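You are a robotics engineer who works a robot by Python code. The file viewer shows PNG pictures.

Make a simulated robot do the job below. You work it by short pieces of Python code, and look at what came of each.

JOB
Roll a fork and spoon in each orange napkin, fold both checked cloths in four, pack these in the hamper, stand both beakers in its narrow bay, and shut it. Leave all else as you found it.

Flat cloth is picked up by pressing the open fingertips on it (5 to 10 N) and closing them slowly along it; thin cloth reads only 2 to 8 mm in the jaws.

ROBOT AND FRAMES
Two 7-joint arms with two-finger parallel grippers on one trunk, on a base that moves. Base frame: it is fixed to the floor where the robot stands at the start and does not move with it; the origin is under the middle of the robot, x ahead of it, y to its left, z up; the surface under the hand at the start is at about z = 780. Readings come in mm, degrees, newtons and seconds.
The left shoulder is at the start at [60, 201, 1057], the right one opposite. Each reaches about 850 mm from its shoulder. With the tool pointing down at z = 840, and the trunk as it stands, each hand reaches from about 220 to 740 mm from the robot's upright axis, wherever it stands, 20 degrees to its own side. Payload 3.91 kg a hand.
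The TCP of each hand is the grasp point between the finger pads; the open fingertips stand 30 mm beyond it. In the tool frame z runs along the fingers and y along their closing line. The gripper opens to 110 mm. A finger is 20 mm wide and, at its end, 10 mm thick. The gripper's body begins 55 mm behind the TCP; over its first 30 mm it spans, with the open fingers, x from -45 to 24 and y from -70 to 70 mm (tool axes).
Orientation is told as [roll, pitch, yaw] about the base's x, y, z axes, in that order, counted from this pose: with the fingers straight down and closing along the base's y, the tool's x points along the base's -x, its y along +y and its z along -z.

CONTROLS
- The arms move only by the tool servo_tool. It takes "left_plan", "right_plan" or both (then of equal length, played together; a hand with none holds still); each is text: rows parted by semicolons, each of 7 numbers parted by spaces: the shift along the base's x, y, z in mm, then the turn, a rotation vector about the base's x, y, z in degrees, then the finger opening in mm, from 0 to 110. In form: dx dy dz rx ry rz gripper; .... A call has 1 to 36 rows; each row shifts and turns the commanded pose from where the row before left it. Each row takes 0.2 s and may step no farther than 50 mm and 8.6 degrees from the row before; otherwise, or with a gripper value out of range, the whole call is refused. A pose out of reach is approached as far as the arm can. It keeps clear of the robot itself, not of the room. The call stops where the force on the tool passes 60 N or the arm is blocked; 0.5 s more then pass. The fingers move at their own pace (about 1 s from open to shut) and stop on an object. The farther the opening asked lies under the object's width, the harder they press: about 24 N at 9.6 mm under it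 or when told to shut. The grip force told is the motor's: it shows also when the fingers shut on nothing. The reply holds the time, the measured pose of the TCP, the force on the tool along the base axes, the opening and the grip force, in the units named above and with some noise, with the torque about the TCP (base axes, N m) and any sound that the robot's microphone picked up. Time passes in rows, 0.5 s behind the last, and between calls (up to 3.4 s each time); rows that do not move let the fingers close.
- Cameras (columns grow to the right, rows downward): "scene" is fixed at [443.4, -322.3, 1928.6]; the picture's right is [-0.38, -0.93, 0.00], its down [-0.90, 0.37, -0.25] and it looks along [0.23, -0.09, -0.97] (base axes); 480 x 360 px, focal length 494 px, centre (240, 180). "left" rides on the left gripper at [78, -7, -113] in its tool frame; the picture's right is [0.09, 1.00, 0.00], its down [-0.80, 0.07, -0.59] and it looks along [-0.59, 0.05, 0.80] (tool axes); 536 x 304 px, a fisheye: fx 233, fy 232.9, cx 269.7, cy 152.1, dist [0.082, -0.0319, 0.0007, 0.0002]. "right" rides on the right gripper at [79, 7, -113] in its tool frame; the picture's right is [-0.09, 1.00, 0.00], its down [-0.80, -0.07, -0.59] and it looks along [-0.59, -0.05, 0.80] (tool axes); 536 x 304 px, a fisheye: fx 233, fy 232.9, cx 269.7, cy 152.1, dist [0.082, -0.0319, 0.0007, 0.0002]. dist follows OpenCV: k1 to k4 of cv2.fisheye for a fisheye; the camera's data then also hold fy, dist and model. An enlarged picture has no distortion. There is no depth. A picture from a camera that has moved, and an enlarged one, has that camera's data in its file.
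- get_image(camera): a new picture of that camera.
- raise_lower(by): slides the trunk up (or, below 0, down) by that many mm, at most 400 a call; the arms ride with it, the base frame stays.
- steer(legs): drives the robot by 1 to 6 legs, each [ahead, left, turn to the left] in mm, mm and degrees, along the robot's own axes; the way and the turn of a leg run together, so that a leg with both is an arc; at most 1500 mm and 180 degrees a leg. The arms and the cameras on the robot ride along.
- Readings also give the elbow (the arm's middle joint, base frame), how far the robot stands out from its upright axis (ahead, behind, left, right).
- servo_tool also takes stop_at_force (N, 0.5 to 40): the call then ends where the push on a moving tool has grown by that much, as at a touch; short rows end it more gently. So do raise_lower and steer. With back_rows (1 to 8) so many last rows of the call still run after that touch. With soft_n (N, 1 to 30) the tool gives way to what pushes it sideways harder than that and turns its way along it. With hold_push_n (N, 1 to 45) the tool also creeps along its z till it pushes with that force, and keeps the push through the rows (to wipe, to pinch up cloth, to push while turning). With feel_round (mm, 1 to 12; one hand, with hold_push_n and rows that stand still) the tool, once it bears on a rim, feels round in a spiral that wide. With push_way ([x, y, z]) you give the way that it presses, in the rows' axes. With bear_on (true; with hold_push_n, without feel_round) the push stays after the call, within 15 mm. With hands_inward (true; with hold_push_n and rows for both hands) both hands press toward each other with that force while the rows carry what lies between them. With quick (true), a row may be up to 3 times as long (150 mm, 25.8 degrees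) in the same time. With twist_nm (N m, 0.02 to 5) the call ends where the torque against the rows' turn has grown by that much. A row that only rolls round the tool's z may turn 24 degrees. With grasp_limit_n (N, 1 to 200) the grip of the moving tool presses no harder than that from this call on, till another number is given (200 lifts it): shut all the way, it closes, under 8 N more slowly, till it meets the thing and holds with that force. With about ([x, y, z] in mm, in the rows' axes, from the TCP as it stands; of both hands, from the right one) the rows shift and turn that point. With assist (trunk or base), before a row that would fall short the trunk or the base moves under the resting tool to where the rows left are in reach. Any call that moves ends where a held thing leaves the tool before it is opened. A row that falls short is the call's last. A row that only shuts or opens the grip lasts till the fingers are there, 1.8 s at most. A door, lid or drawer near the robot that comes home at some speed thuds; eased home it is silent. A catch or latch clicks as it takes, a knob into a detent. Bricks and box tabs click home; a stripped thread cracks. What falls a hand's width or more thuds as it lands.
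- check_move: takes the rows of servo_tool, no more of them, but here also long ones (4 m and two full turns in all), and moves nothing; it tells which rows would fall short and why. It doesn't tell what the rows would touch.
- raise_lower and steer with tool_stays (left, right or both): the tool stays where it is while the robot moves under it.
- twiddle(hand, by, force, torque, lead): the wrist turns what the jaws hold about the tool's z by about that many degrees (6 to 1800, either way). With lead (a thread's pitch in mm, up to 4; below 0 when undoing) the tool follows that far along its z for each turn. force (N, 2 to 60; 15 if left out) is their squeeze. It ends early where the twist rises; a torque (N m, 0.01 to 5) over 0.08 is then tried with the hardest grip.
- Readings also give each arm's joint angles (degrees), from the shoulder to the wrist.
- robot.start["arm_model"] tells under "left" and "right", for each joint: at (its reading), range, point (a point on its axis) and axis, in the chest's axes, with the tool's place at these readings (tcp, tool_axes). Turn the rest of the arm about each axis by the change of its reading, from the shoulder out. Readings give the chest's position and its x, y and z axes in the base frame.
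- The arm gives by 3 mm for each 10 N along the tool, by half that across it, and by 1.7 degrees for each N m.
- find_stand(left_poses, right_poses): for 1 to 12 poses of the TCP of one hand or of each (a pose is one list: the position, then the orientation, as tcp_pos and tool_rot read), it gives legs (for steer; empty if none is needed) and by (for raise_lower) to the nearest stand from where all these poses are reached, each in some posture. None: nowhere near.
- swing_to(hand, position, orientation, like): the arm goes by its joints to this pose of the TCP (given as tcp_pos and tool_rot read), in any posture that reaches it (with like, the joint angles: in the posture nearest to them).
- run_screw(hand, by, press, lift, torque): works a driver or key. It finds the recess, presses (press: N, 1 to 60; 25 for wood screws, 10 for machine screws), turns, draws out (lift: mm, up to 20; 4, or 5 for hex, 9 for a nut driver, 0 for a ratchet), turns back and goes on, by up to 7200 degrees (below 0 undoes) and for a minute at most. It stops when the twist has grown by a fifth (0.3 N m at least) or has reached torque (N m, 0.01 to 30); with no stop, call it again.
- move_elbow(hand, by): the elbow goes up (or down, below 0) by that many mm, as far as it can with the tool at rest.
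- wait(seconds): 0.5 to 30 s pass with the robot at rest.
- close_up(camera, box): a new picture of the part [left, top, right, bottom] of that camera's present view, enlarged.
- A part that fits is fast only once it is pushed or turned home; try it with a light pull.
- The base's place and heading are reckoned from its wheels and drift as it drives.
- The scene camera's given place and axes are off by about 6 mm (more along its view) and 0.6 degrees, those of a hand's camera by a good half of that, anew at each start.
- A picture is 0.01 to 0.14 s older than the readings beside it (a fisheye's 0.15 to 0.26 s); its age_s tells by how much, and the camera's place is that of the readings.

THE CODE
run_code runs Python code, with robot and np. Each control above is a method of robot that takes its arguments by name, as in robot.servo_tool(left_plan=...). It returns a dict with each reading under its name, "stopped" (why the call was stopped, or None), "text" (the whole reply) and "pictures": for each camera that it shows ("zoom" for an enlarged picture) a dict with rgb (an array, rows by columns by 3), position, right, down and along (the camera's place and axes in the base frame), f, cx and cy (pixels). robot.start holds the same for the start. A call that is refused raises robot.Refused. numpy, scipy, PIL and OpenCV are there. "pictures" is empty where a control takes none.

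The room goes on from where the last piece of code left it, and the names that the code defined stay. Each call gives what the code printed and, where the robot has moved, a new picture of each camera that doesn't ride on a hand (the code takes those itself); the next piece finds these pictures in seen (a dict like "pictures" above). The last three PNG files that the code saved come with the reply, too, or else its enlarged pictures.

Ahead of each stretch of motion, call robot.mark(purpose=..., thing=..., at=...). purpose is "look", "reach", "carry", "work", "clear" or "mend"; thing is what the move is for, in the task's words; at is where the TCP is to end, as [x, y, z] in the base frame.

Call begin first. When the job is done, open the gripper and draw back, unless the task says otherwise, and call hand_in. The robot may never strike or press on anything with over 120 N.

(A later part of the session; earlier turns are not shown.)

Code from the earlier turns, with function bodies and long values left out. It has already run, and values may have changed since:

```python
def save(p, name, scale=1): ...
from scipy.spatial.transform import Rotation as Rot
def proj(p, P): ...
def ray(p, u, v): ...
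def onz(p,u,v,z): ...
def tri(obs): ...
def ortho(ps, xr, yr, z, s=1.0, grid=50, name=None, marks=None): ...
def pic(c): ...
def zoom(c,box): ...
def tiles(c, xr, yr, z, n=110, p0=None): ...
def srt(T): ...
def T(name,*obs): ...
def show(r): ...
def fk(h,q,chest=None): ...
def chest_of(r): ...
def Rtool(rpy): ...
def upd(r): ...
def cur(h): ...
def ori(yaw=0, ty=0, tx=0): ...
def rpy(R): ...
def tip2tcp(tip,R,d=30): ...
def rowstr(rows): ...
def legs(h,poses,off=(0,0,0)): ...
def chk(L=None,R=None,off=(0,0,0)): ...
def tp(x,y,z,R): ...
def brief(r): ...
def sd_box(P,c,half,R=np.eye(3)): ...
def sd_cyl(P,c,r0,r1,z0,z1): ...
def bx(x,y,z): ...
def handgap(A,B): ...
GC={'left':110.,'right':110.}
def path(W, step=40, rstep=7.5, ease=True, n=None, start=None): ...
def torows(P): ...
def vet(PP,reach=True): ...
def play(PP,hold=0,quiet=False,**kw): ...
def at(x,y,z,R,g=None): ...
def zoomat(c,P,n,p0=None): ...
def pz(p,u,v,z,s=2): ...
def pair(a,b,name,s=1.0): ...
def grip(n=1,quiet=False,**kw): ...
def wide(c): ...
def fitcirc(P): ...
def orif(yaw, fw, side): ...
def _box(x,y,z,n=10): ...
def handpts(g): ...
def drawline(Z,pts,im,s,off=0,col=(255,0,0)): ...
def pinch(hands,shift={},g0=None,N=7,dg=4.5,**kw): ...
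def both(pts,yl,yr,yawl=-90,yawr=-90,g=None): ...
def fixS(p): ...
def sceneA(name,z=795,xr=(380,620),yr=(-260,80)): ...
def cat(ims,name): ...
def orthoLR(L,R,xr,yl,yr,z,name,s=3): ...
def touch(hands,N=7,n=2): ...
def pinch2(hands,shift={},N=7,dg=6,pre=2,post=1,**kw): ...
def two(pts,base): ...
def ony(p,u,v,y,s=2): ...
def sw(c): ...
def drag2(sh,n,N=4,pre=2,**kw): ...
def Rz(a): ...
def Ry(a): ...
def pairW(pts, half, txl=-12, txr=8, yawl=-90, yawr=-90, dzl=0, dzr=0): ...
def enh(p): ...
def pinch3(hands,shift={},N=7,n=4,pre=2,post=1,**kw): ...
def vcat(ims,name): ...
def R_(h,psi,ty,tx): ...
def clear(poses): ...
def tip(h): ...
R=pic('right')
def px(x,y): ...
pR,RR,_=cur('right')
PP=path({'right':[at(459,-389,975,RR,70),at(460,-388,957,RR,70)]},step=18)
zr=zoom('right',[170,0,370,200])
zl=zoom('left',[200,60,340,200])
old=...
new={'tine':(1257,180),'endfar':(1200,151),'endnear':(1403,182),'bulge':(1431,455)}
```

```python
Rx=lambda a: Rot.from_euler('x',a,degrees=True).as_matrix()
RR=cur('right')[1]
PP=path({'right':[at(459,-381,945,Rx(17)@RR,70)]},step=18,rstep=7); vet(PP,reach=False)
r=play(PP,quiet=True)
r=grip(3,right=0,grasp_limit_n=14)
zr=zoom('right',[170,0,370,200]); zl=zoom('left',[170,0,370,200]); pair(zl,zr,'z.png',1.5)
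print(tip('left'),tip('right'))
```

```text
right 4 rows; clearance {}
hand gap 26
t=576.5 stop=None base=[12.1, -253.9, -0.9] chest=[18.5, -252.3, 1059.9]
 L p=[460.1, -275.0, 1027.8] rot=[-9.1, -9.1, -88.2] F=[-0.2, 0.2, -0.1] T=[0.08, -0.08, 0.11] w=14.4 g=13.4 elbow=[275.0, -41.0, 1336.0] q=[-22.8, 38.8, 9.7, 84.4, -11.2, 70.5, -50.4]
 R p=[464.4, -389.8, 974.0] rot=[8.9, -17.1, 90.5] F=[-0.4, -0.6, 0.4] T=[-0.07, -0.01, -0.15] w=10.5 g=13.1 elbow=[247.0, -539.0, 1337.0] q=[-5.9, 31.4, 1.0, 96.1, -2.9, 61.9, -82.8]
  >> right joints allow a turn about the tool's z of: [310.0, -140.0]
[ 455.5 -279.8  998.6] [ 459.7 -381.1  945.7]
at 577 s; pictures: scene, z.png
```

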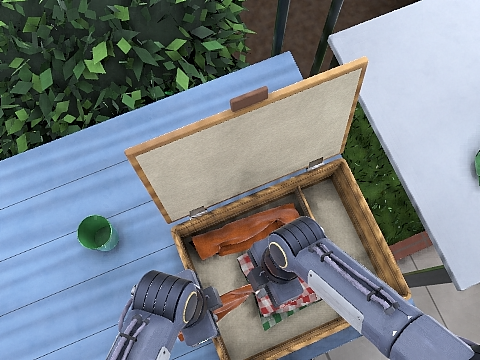

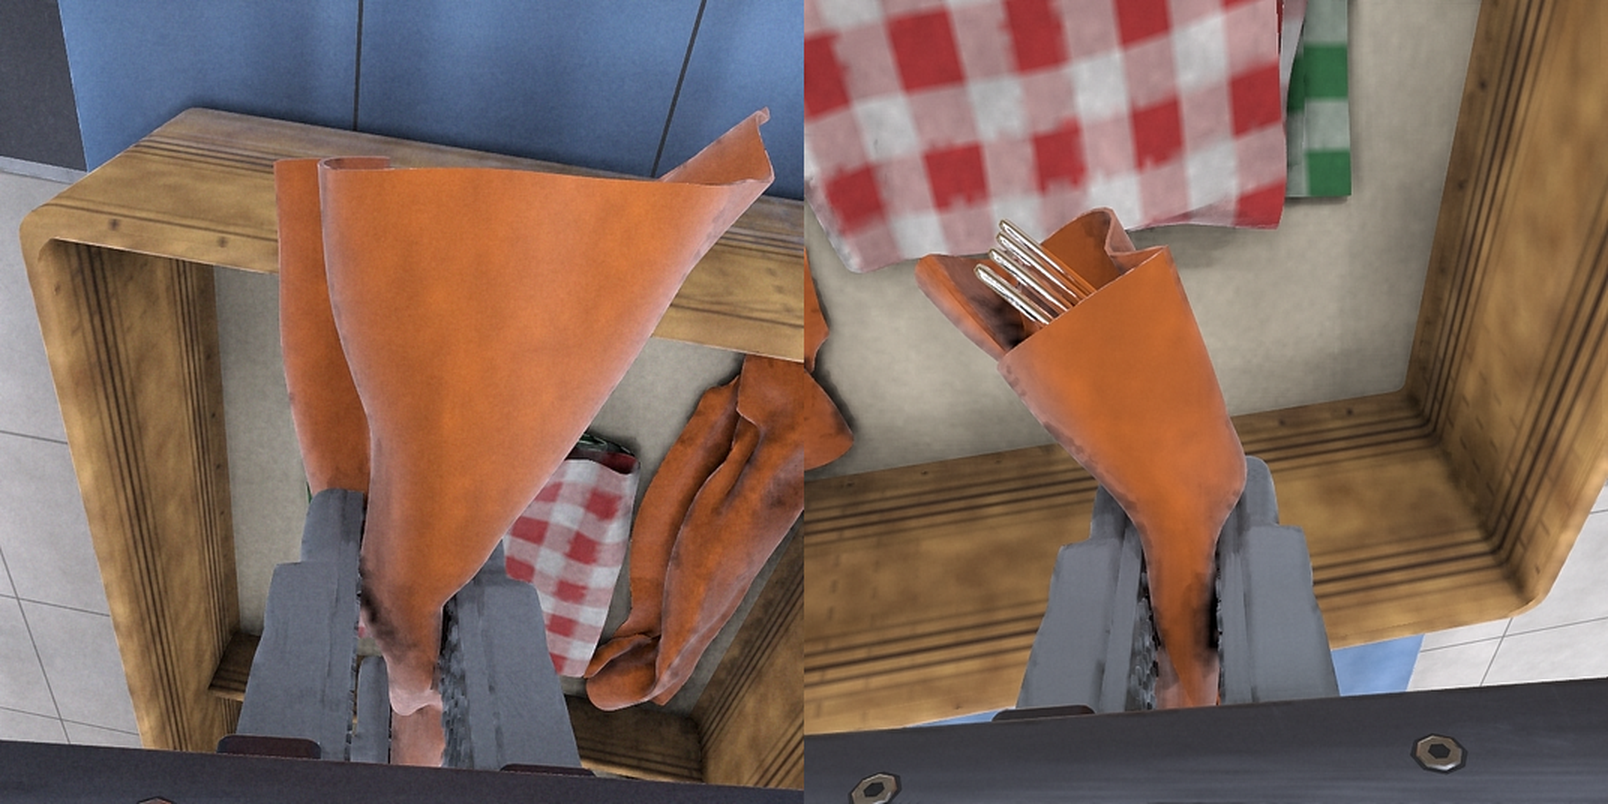

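```python
zl=zoom('left',[225,0,325,100]); zl2=zoom('left',[225,60,325,160]); pair(zl,zl2,'z.png',1.5)
zs=zoom('scene',[190,260,270,320]); save(zs,'s.png',2)
```

```text
at 577 s; pictures: z.png, s.png
```

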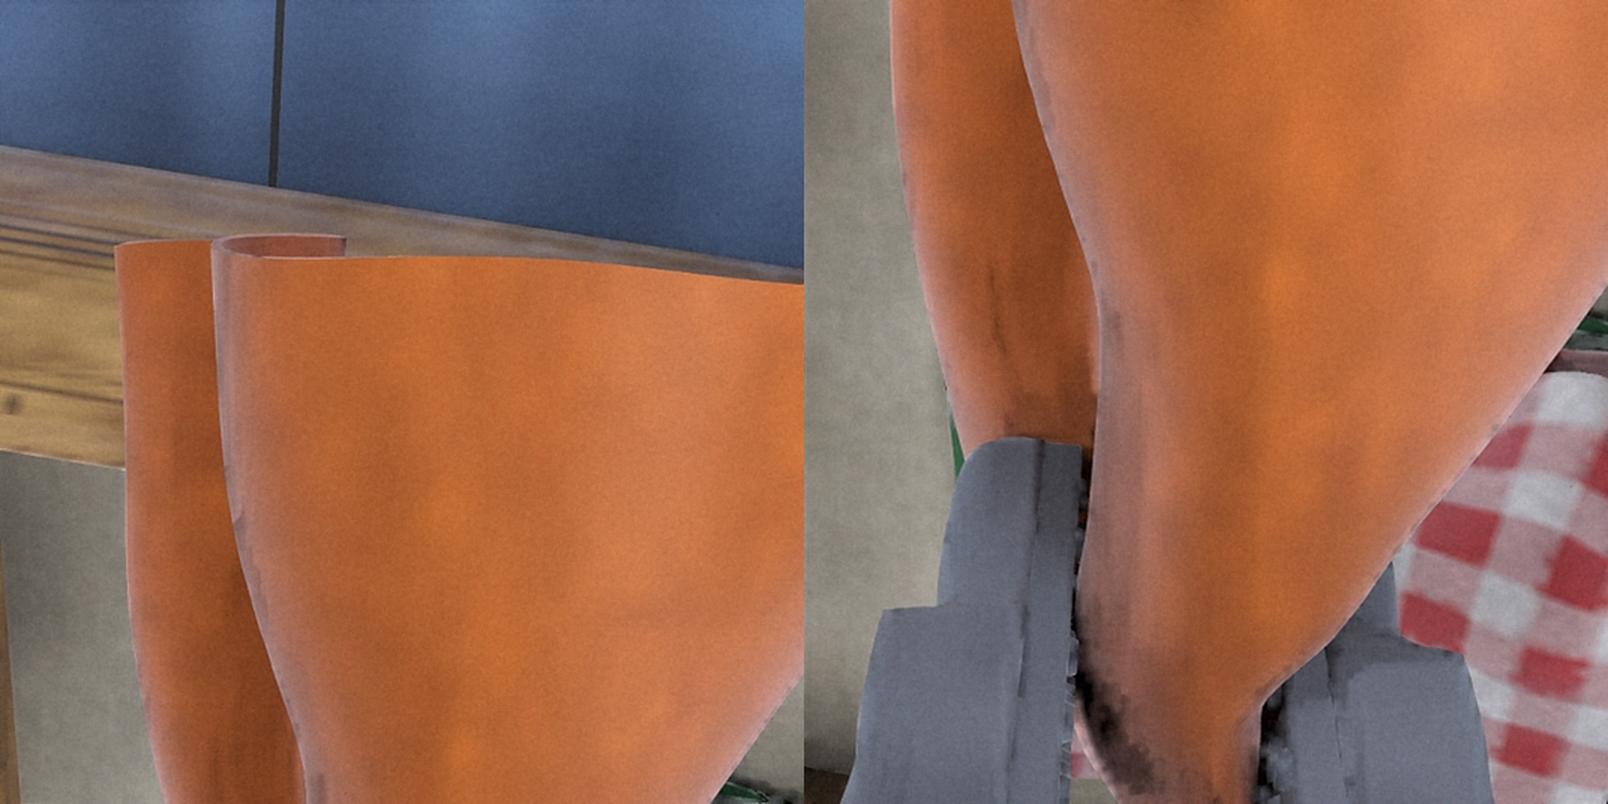

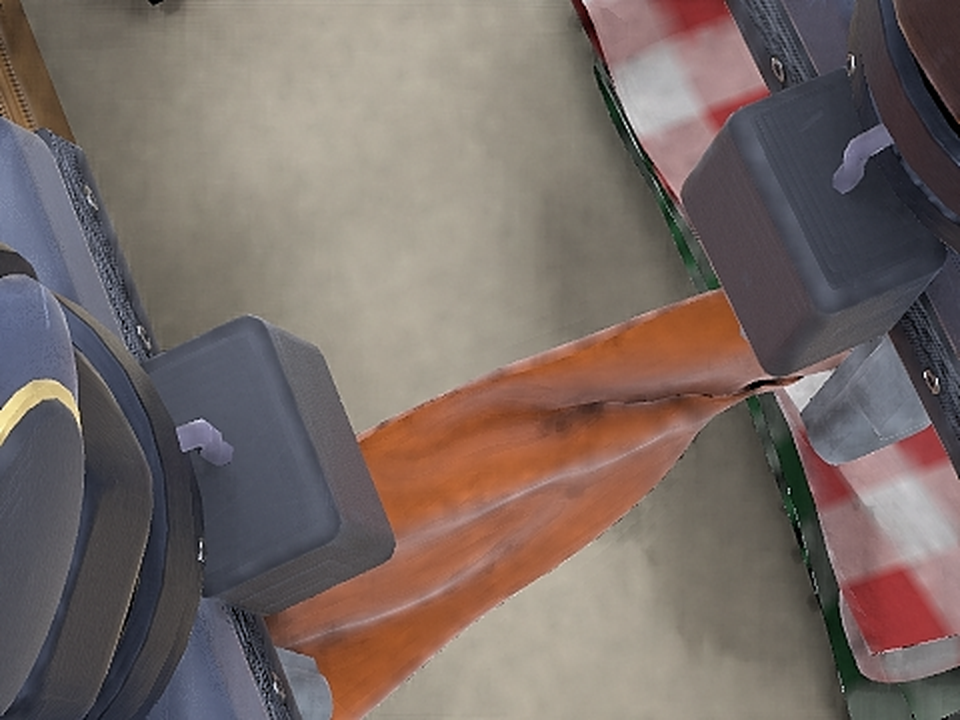

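```python
pL0,RL0,_=cur('left'); pR0,RR0,_=cur('right'); tL0=tip('left'); GL0=tL0-10*RL0[:,2]
GC['left']=0; GC['right']=0
def PA(x,y,z,ty,phi,psi=0,g=(None,None)):
    Q=Rz(psi-1.8)@Ry(-(ty+9.1))
    RL=Q@RL0; pL=np.array([x,y,z])-30*RL[:,2]; GL=pL+20*RL[:,2]
    A=Ry(9.1)@Rx(phi)@Ry(-9.1)
    return (pL,RL,g[0]),(GL+Q@A@(pR0-GL0),Q@A@RR0,g[1])
def WA(pts):
    o=[PA(*p) for p in pts]; return {'left':[a for a,b in o],'right':[b for a,b in o]}
pts1=[(440,-325,1000,-9.5,-12,1),(424,-362,990,-10,-20,0),(420,-364,935,-10,-20,0),(421,-364,893,-10,-20,0)]
P1=path(WA(pts1),step=22,rstep=5); vet(P1)
pts2=[(438,-364,866,-3,-20,0),(464,-364,846,8,-20,0),(490,-364,835,18,-20,0)]
PP=path(WA(pts1+pts2),step=20,rstep=5); vet(PP)
for h in PP: print(h,[ (np.round(p+30*R[:,2]).astype(int).tolist()) for p,R,g in PP[h]], rpy(PP[h][-1][1]))
```

```text
left 11 rows; clearance {}
right 11 rows; clearance {}
hand gap 19
every row is in reach
left 17 rows; clearance {'wallL': (27, 17)}
right 17 rows; clearance {}
hand gap 19
every row is in reach
left [[456, -280, 999], [453, -288, 999], [448, -303, 1000], [442, -319, 1000], [435, -337, 999], [428, -355, 995], [422, -363, 980], [421, -364, 961], [420, -364, 943], [420, -364, 924], [421, -364, 904], [424, -364, 884], [435, -364, 869], [447, -364, 857], [459, -364, 849], [471, -364, 842], [484, -364, 837], [490, -364, 835]] [ 18.3  -8.9 -94.4]
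right [[460, -381, 946], [458, -391, 951], [453, -410, 961], [448, -430, 968], [442, -450, 972], [434, -470, 974], [429, -479, 969], [427, -480, 949], [427, -480, 929], [427, -480, 909], [427, -480, 889], [430, -480, 870], [443, -480, 855], [456, -480, 845], [469, -480, 838], [482, -480, 832], [496, -481, 828], [502, -481, 827]] [-17.5   4.   90.2]
at 577 s; pictures: scene
```

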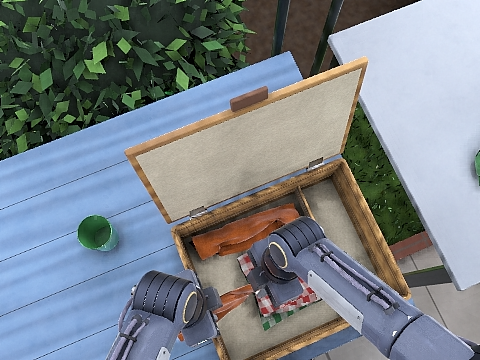

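```python
pts1=[(441,-325,1000,-9.5,-12,0),(426,-363,990,-10,-20,-2),(422,-365,925,-10,-20,-3)]
PP=path(WA(pts1),step=22,rstep=5)
robot.mark(purpose='carry',thing='napkin roll (right one) onto the cloths in the hamper',at=[482,-422,855])
r=play(PP,hold=1)
L=pic('left');R=pic('right'); wl,wr=wide('left'),wide('right')
pair(wl,wr,'w.png',1.4)
print(tip('left'),tip('right'))
ortho([L,wl],(330,560),(-420,-240),920,3,grid=20,name='oL.png')
ortho([R,wr],(330,560),(-600,-420),920,3,grid=20,name='oR.png')
cat(['oL.png','oR.png'],'o.png'); pair(wl,wr,'w.png',1.4)
```

```text
t=579.1 stop=None base=[12.1, -253.9, -0.9] chest=[18.3, -252.7, 1059.9]
 L p=[426.9, -360.5, 954.5] rot=[-10.1, -9.0, -93.1] F=[0.5, 3.8, 0.1] T=[0.13, -0.07, 0.24] w=15.0 g=14.8 elbow=[307.0, -104.0, 1304.0] q=[-29.5, 51.0, 11.2, 84.1, -12.8, 61.3, -45.7]
 R p=[427.1, -482.4, 940.2] rot=[10.7, 2.3, 89.0] F=[-0.7, -3.6, -0.7] T=[-0.15, 0.02, -0.15] w=10.8 g=13.4 elbow=[234.0, -537.0, 1345.0] q=[-7.8, 29.1, -7.2, 104.3, -21.1, 60.4, -73.9]
  >> left joints allow a turn about the tool's z of: [150.0, -160.0] | right joints allow a turn about the tool's z of: [310.0, -110.0]
[ 421.4 -364.8  925.3] [ 421.5 -483.5  910.7]
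at 579 s; pictures: scene, oR.png, o.png, w.png
```

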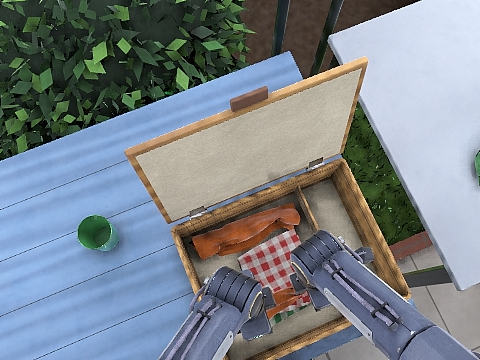

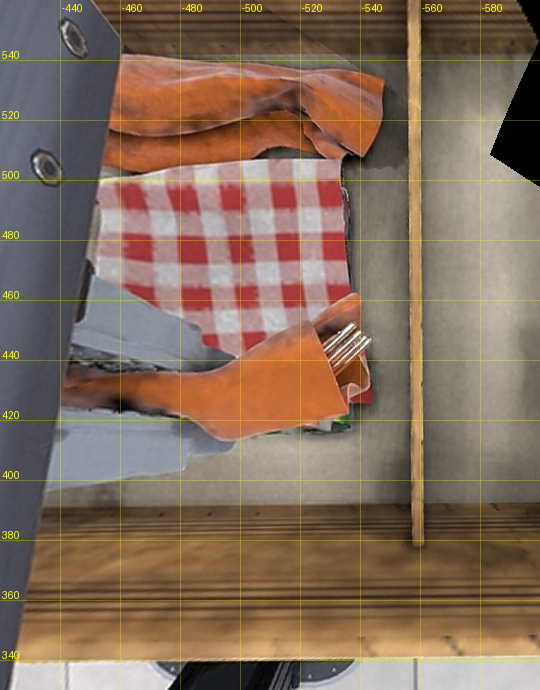

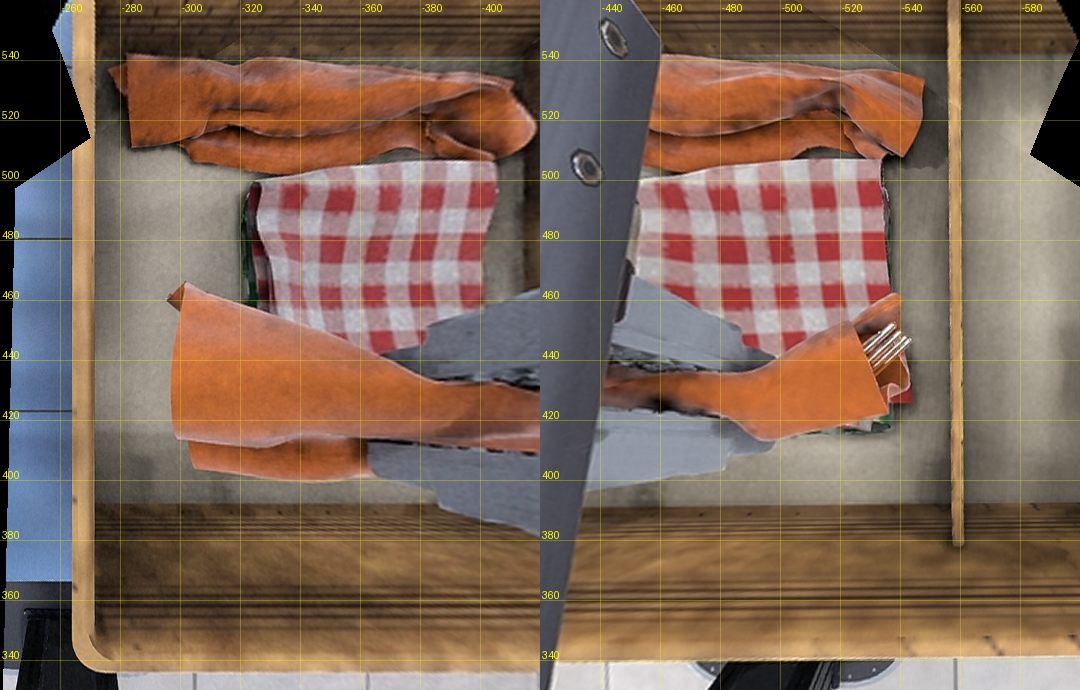

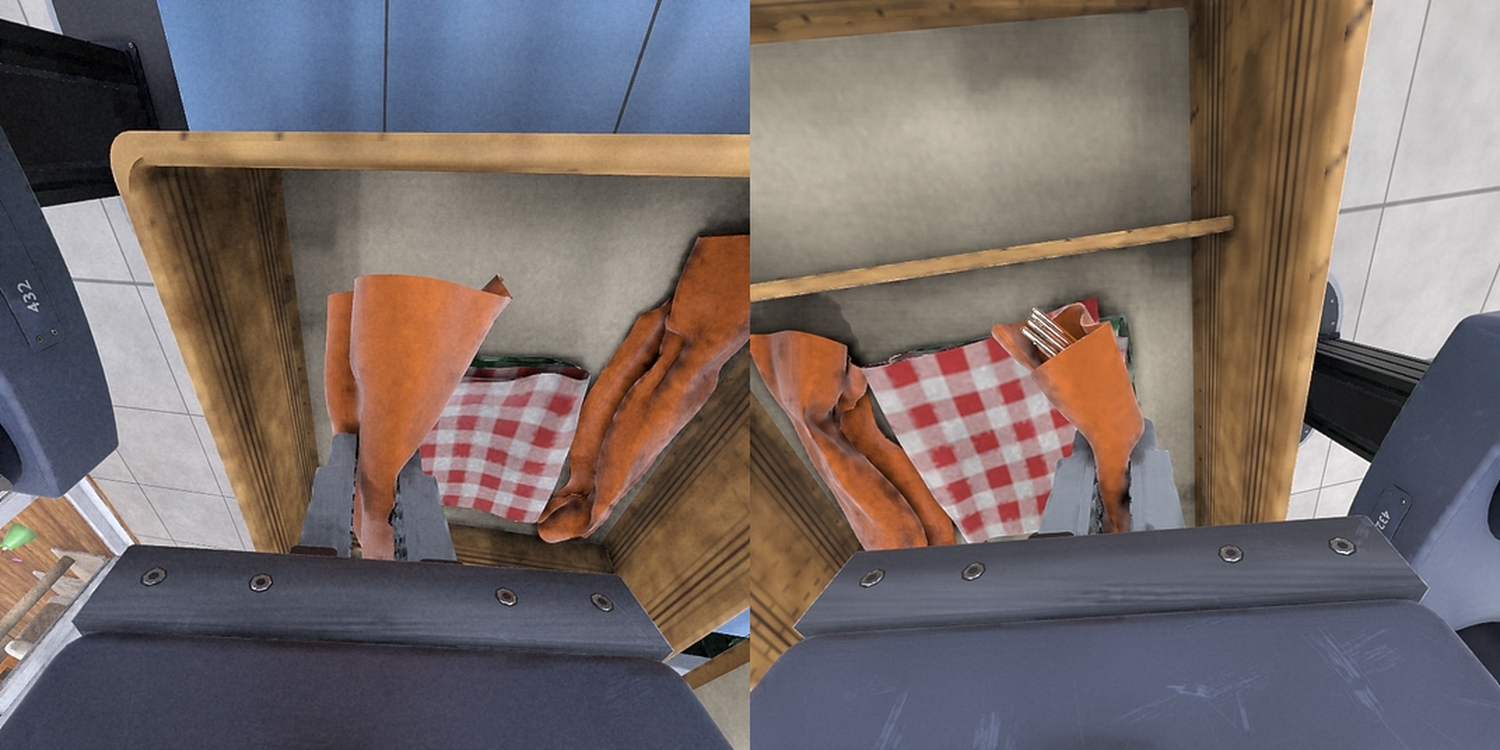

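```python
pts2=[(422,-362,890,-10,-20,-3),(439,-361,864,-3,-20,-3),(465,-361,843,8,-20,-3),(490,-361,830,18,-20,-3)]
W=WA(pts2); W['right']=[(p+np.array([0,-1.,0]),R,g) for p,R,g in W['right']]
PP=path(W,step=17,rstep=5); vet(PP,reach=False)
r=play(PP,hold=1)
wl,wr=wide('left'),wide('right'); pair(wl,wr,'w.png',1.4)
print(tip('left'),tip('right'))
```

```text
left 10 rows; clearance {'wallL': (23, 10)}
right 10 rows; clearance {}
hand gap 21
t=585.0 stop=None base=[12.1, -253.9, -0.9] chest=[18.4, -252.5, 1060.3]
 L p=[480.7, -354.5, 857.8] rot=[18.3, -9.2, -97.4] F=[-0.3, 3.4, -0.2] T=[0.01, -0.07, 0.25] w=14.7 g=14.8 elbow=[291.0, -169.0, 1296.0] q=[-41.4, 57.5, -8.9, 97.3, -30.7, 19.3, -32.4]
 R p=[486.9, -476.1, 850.2] rot=[-17.2, 4.1, 87.1] F=[-0.2, -3.0, -0.7] T=[-0.09, 0.0, -0.2] w=10.5 g=13.4 elbow=[283.0, -470.0, 1325.0] q=[-20.4, 41.7, -26.3, 114.6, -38.0, 12.1, -52.7]
  >> left joints allow a turn about the tool's z of: [150.0, -150.0] | right joints allow a turn about the tool's z of: [280.0, -150.0]
[ 489.5 -360.2  829.7] [ 495.7 -478.6  821.6]
at 585 s; pictures: scene, w.png
```

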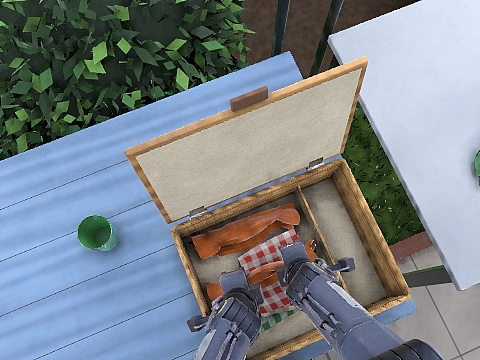

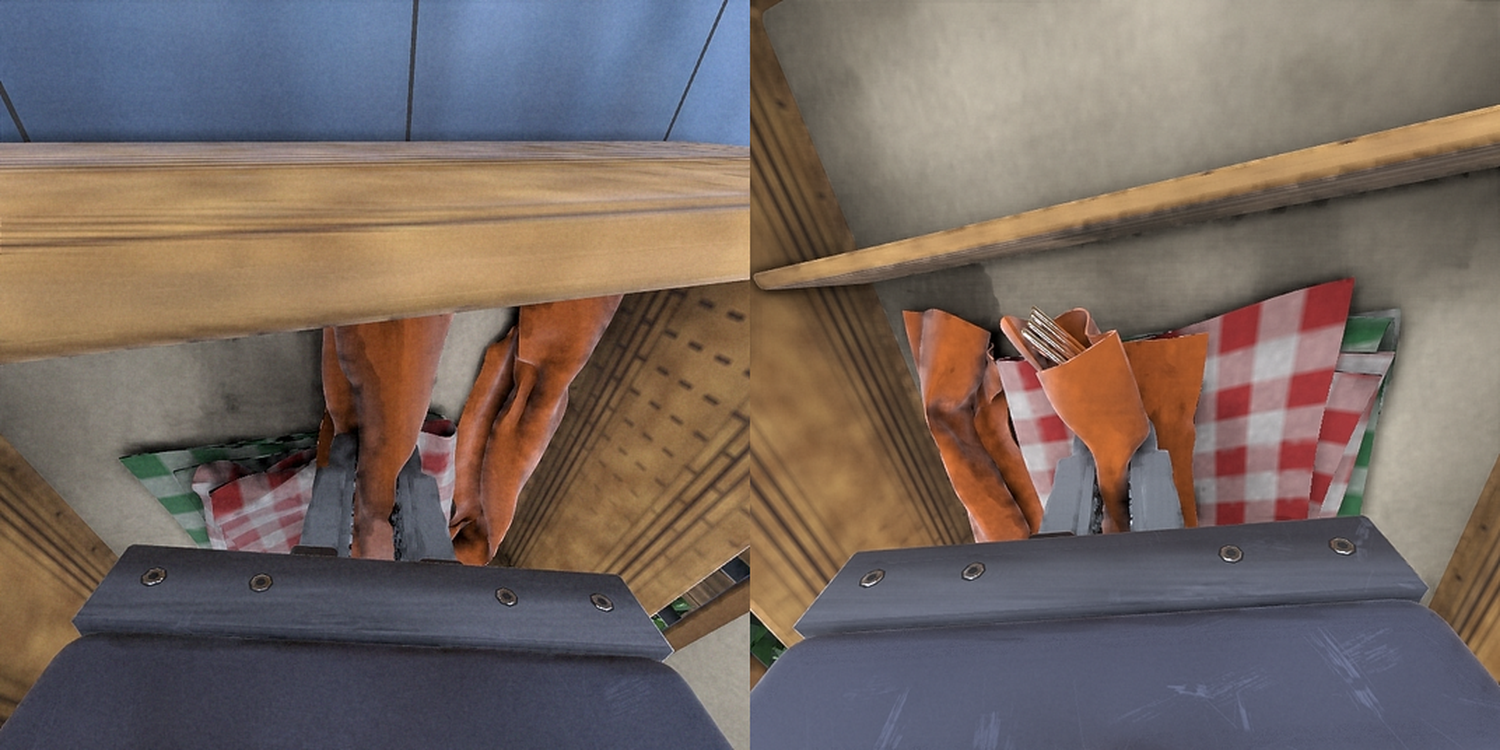

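```python
d=np.array([3,0,-5.])
W={h:[(cur(h)[0]+d,cur(h)[1],0)] for h in ('left','right')}
r=play(path(W,n=1),quiet=True); print(r['left_ft_force'],r['right_ft_force'])
robot.mark(purpose='clear',thing='napkin roll (right one)',at=[440,-420,960])
r=grip(2,quiet=True,left=26,right=25,grasp_limit_n=200)
pts=[(486,-361,840,18,-20,-3,(28,28)),(471,-361,863,15,-20,-3,(30,30)),(456,-361,898,9,-20,-3,(30,30)),(448,-361,935,3,-20,-3,(30,30))]
W=WA(pts); W['right']=[(p+np.array([0,-1.,0]),R,g) for p,R,g in W['right']]
PP=path(W,step=16,rstep=5); vet(PP,reach=False)
r=play(PP,hold=1)
wl,wr=wide('left'),wide('right'); pair(wl,wr,'w.png',1.4)
zl=zoom('left',[190,10,370,190]); zr=zoom('right',[160,0,340,180]); pair(zl,zr,'z.png',1.5)
```

```text
[-1.0, 2.7, 0.3] [0.0, -2.2, -0.8]
left 9 rows; clearance {'wallL': (17, 0)}
right 9 rows; clearance {}
hand gap 18
t=593.0 stop=None base=[12.1, -253.9, -0.9] chest=[18.2, -252.6, 1060.3]
 L p=[446.5, -355.7, 965.5] rot=[3.3, -9.5, -94.8] F=[-0.3, -0.3, -0.7] T=[0.03, -0.06, 0.0] w=29.7 g=0.0 elbow=[279.0, -102.0, 1328.0] q=[-34.2, 46.0, 5.9, 90.2, -18.5, 49.9, -42.9]
 R p=[450.2, -477.6, 952.7] rot=[-2.5, 3.0, 88.5] F=[-0.4, 0.8, 0.1] T=[-0.12, -0.05, 0.0] w=29.4 g=0.0 elbow=[210.0, -530.0, 1360.0] q=[-13.7, 24.9, -11.6, 108.7, -25.0, 48.3, -69.7]
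  >> left joints allow a turn about the tool's z of: [150.0, -160.0] | right joints allow a turn about the tool's z of: [310.0, -110.0]
at 593 s; pictures: scene, w.png, z.png
```

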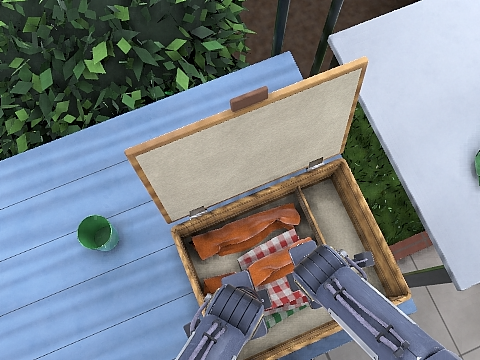

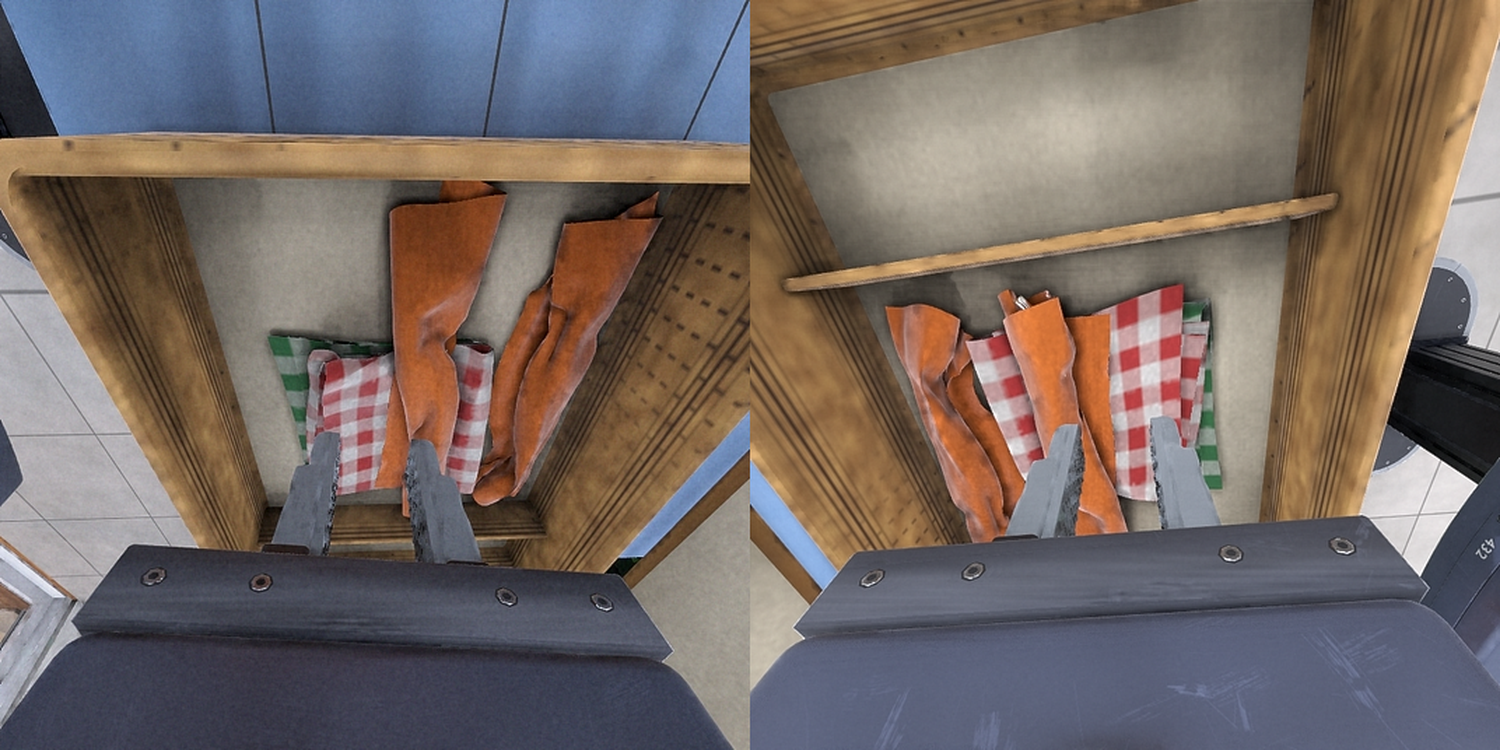

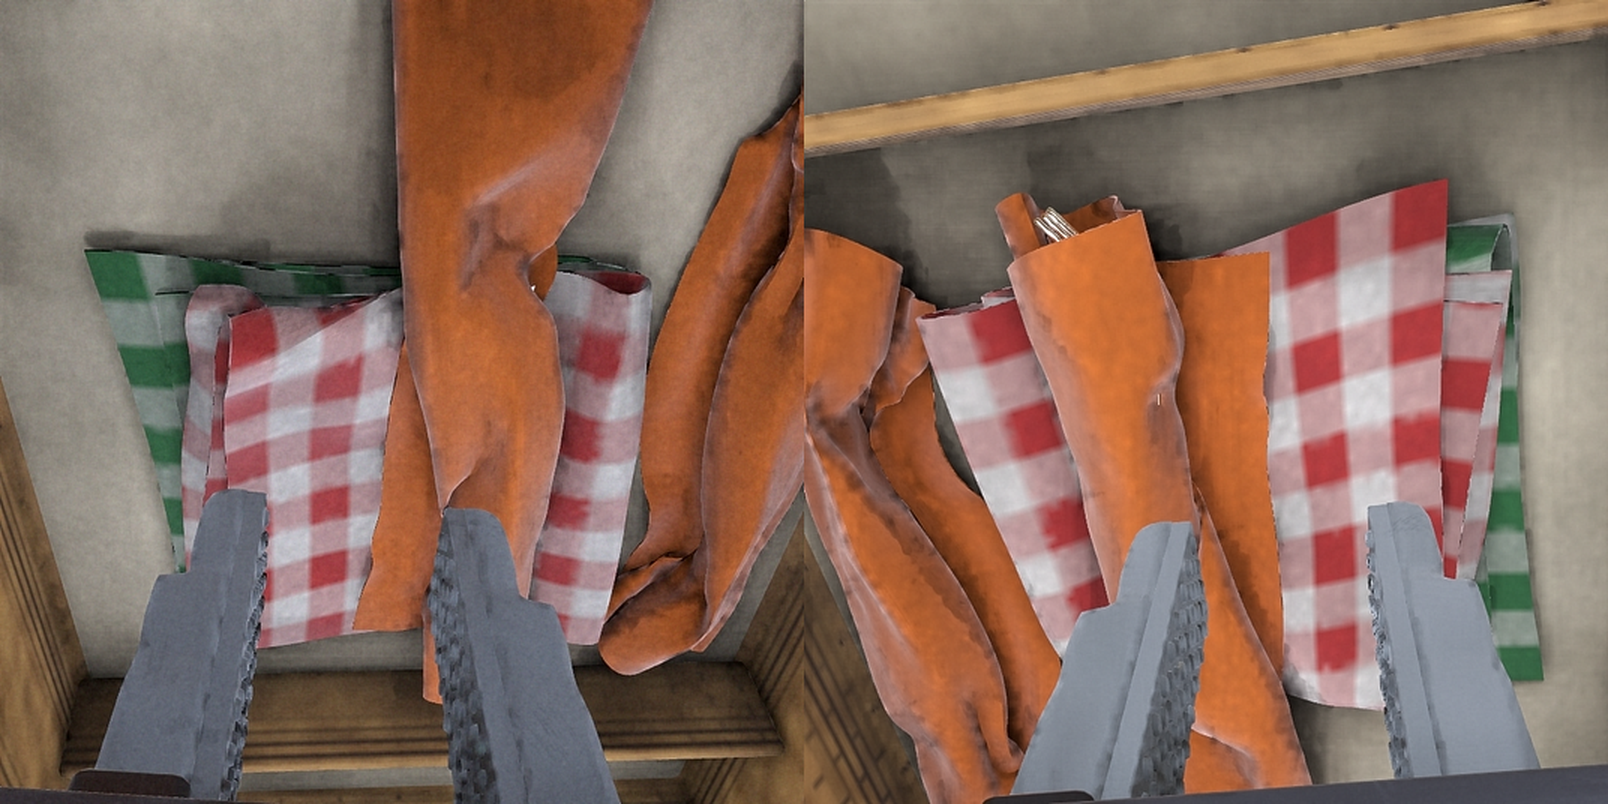

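```python
z1=zoom('left',[280,45,330,95]); z2=zoom('right',[200,35,265,100]); pair(z1,z2,'z.png',1.5)
zs=zoom('scene',[190,215,340,325]); save(zs,'s.png',2)
```

```text
at 593 s; pictures: z.png, s.png
```

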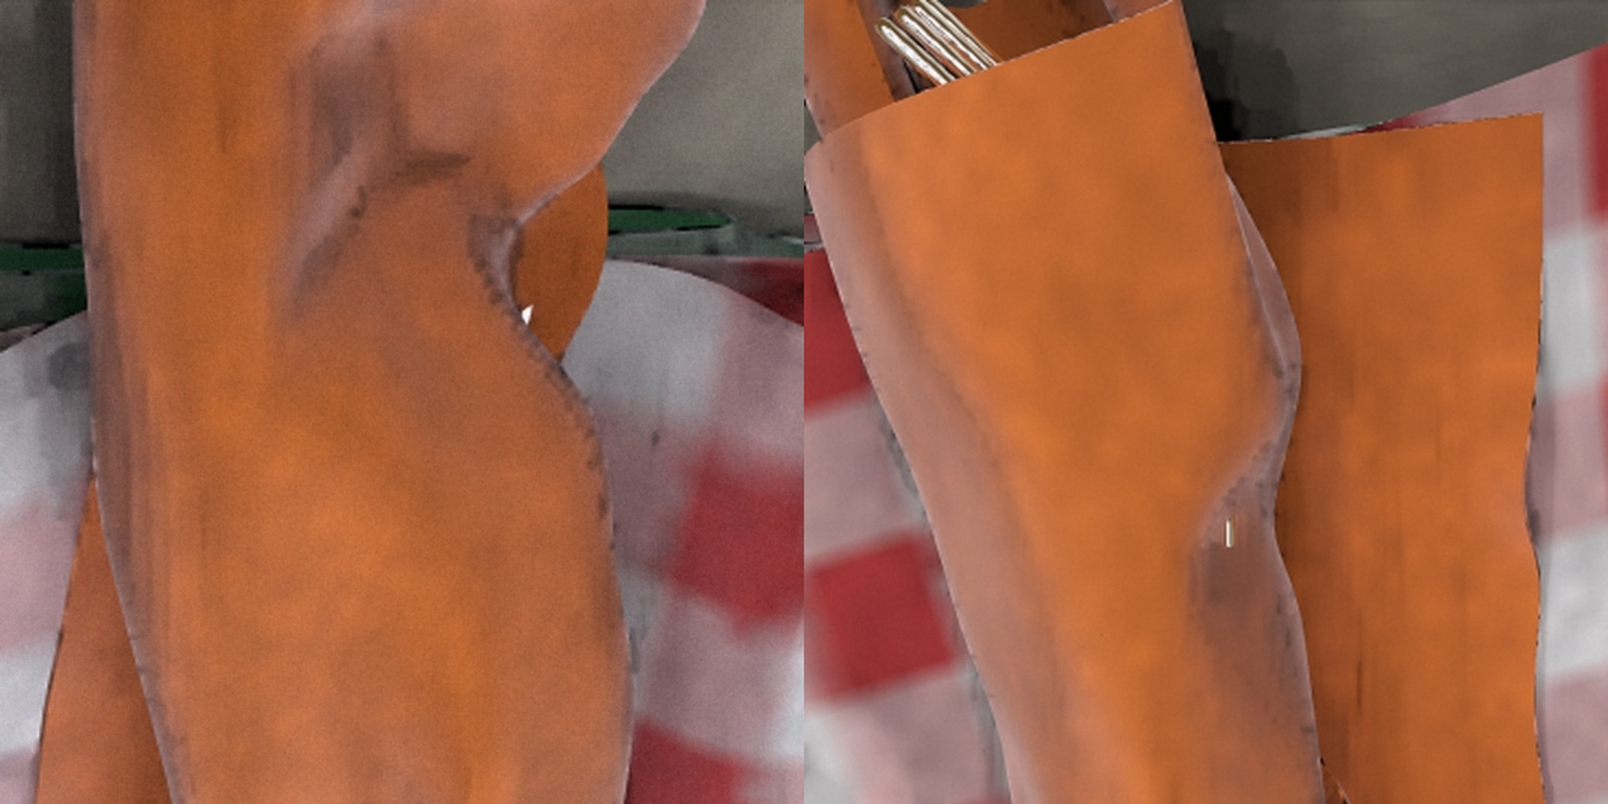

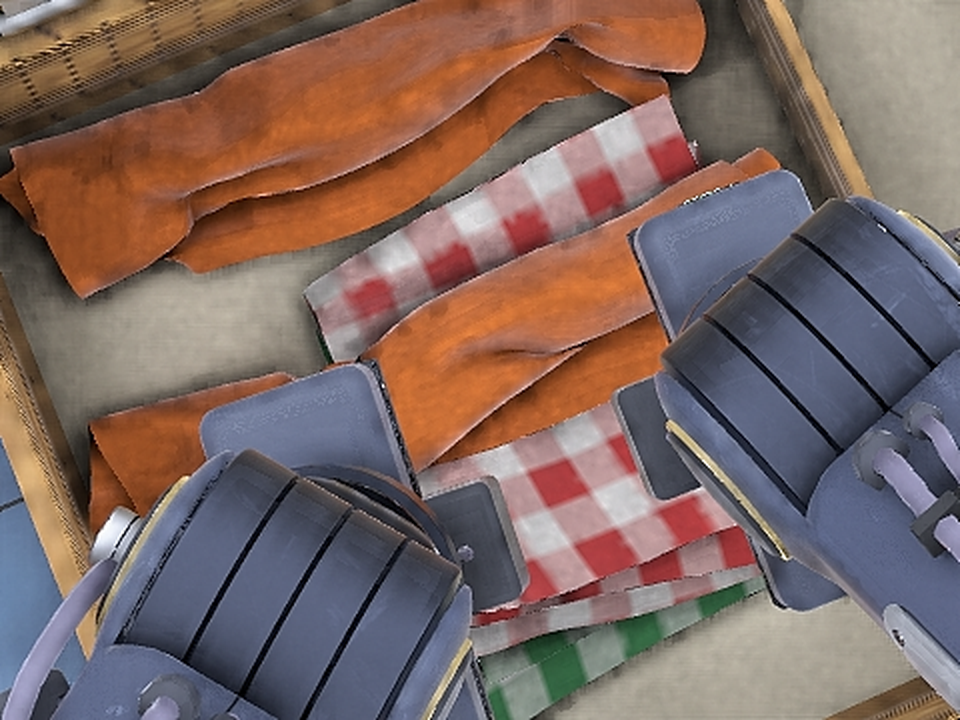

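```python
RP=Rz(8)@ori(0,32,0)      # left on pink
RG=ori(90,0,0)            # right on green
W={'left':[(np.array([470,-320,1010.]),Rz(-80)@ori(0,2,0),60),(np.array([560,-140,1020.]),Rz(-35)@ori(0,18,0),100),(np.array([630,10,1000.]),RP,110)],
   'right':[(np.array([460,-465,995.]),RG,60),(np.array([490,-400,1010.]),RG,100),(np.array([520,-344,1010.]),RG,110)]}
PP=path(W,step=42,rstep=7.8); vet(PP)
def chk2(Wp,off,step=100,rstep=20):
    W2={h:[(np.array(p,float)-off,R,g) for p,R,g in v] for h,v in Wp.items()}
    P=path(W2,step=step,rstep=rstep,ease=False)
    try: return robot.check_move(**{h+'_plan':rowstr(torows(p)[:36]) for h,p in P.items()})['text']
    except robot.Refused as e: return 'REFUSED '+str(e)
off=np.array([58,234,0.])
Wp={'left':[(W['left'][-1][0]+off,RP,110),([820,270,950],RP,110),([852,274,877],RP,110)],'right':[(W['right'][-1][0]+off,RG,110),([707,-106,950],RG,110),([707,-106,877],RG,110)]}
print('pick',chk2(Wp,off))
RPp=Rz(-90)@ori(0,32,0)
for by in (-254,-300,-340):
    off=np.array([0,by+254,0.])
    print(by,'placeR',chk2({'left':[([450,-200+off[1],1050],RPp,80)]*2,'right':[([548,-606,1040],RG,80),([548,-606,885],RG,80)]},off))
    print(by,'placeL',chk2({'left':[([450,-300,1050],RPp,80),([425,-606,1040],RPp,80),([425,-606,885],RPp,80)],'right':[([560,-720,1200],RG,80)]*3},off))
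```

```text
left 16 rows; clearance {}
right 16 rows; clearance {}
hand gap 21
every row is in reach
pick every row is in reach
-254 placeR every row is in reach
-254 placeL right hand would fall short: row 4, 5, 6, 7, 8, 9 (row 4: joint 6 at its end (1 is at the shoulder); short by 7.0 mm and 0.0 degrees; the last pose is in reach with the trunk moved by 50.0 mm; with assist the robot looks for a place from which the rows are in reach)
-300 placeR every row is in reach
-300 placeL every row is in reach
-340 placeR every row is in reach
-340 placeL every row is in reach
at 593 s; pictures: scene
```

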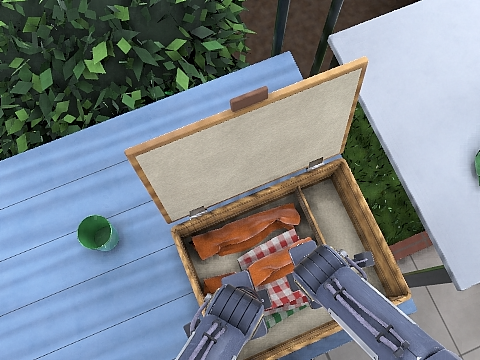

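```python
robot.mark(purpose='reach',thing='both beakers',at=[688,244,1000])
r=play(PP)
S=zoom('scene',[170,150,400,340]); save(S,'s.png',2)
L=pic('left');R=pic('right'); pair(L,R,'lr.png',1.5)
L0,R0=L,R
```

```text
t=596.7 stop=None base=[12.1, -253.9, -0.9] chest=[18.6, -251.5, 1060.1]
 L p=[630.1, 10.4, 999.8] rot=[0.1, -31.8, 7.6] F=[-0.6, -0.1, -0.5] T=[0.02, -0.11, 0.0] w=107.7 g=0.1 elbow=[259.0, -20.0, 1345.0] q=[-20.0, 34.3, -31.0, 90.4, -9.1, 25.4, 8.6]
 R p=[520.7, -342.9, 1009.8] rot=[0.3, 0.2, 89.8] F=[-0.5, 0.6, 0.1] T=[-0.09, -0.07, 0.0] w=108.9 g=0.0 elbow=[263.0, -472.0, 1339.0] q=[-23.1, 37.8, -4.2, 83.4, -17.8, 67.1, -62.8]
  >> left joints allow a turn about the tool's z of: [220.0, -220.0] | right joints allow a turn about the tool's z of: [290.0, -120.0]
at 597 s; pictures: scene, s.png, lr.png
```

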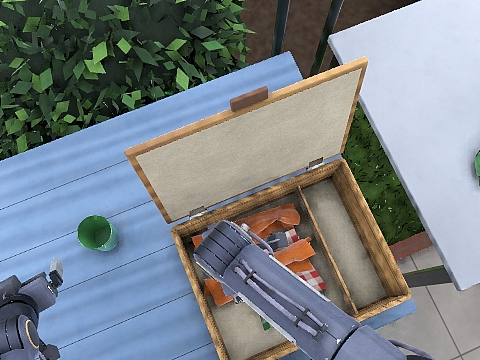

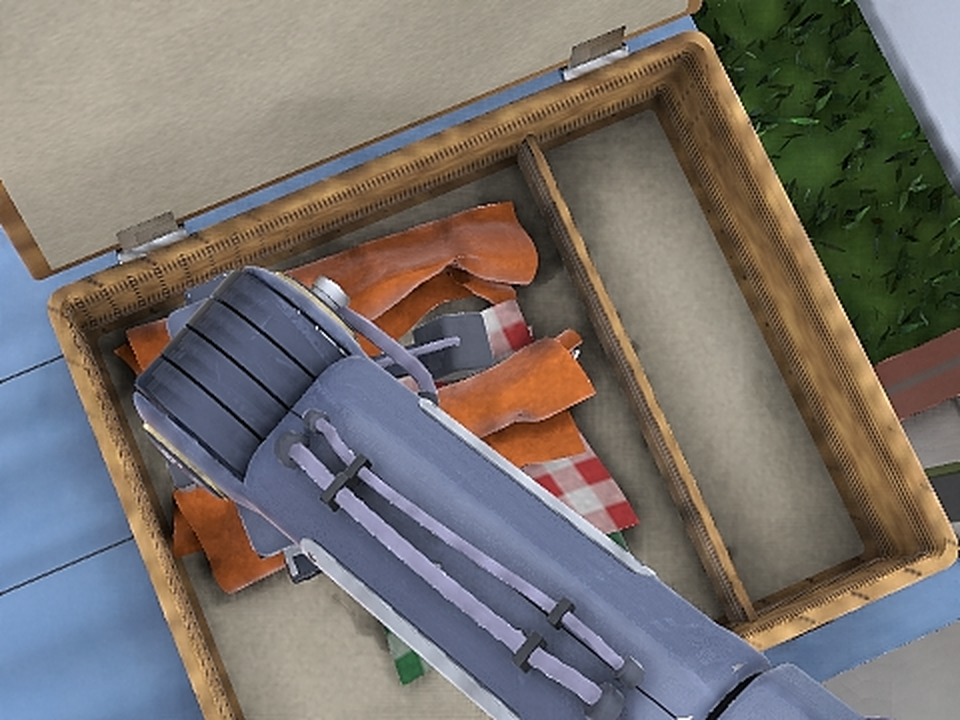

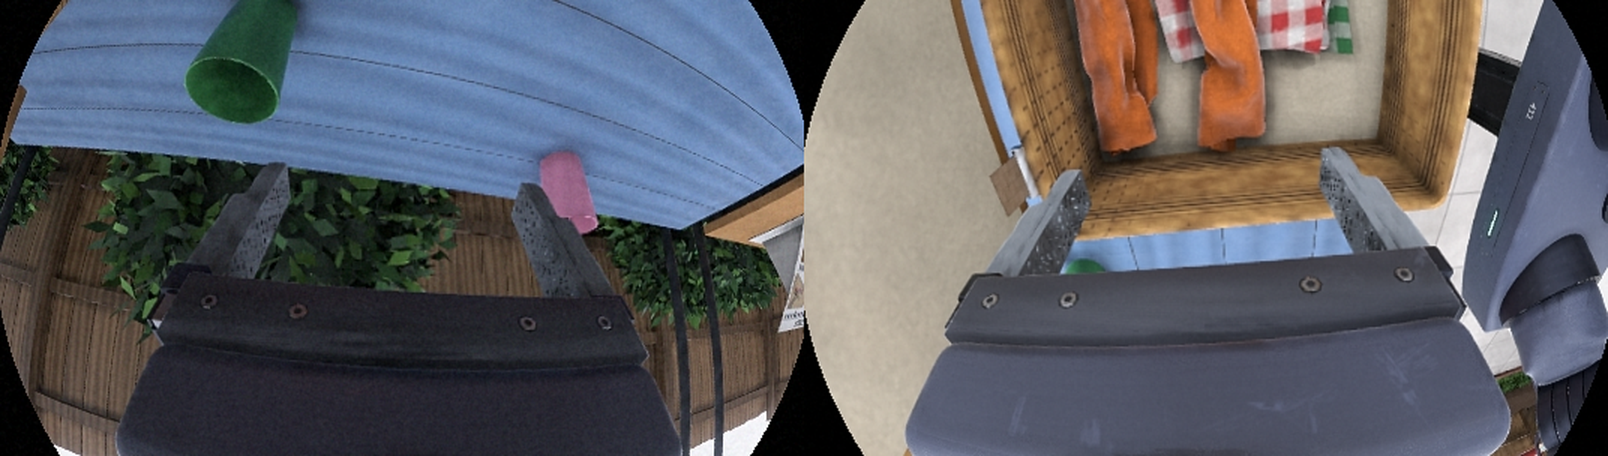

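```python
r=upd(robot.steer(legs=[[55,236,0]])); brief(r)
L=pic('left');R=pic('right'); pair(L,R,'lr.png',1.5)
S=zoom('scene',[170,150,400,340]); save(S,'s.png',2)
```

```text
t=598.8 stop=None base=[75.7, -10.2, -0.7] chest=[77.6, -10.8, 1060.1]
 L p=[688.5, 252.4, 999.2] rot=[0.1, -31.7, 7.6] F=[-0.5, 0.0, 0.0] T=[0.01, -0.06, 0.0] w=107.7 g=0.0 elbow=[318.0, 221.0, 1345.0] q=[-19.9, 34.3, -31.0, 90.4, -9.1, 25.4, 8.5]
 R p=[579.9, -101.2, 1009.9] rot=[0.3, 0.2, 89.9] F=[-0.3, 0.9, -0.1] T=[-0.13, -0.03, 0.0] w=108.9 g=0.1 elbow=[323.0, -231.0, 1339.0] q=[-23.1, 37.8, -4.2, 83.4, -17.8, 67.1, -62.9]
at 599 s; pictures: scene, lr.png, s.png
```

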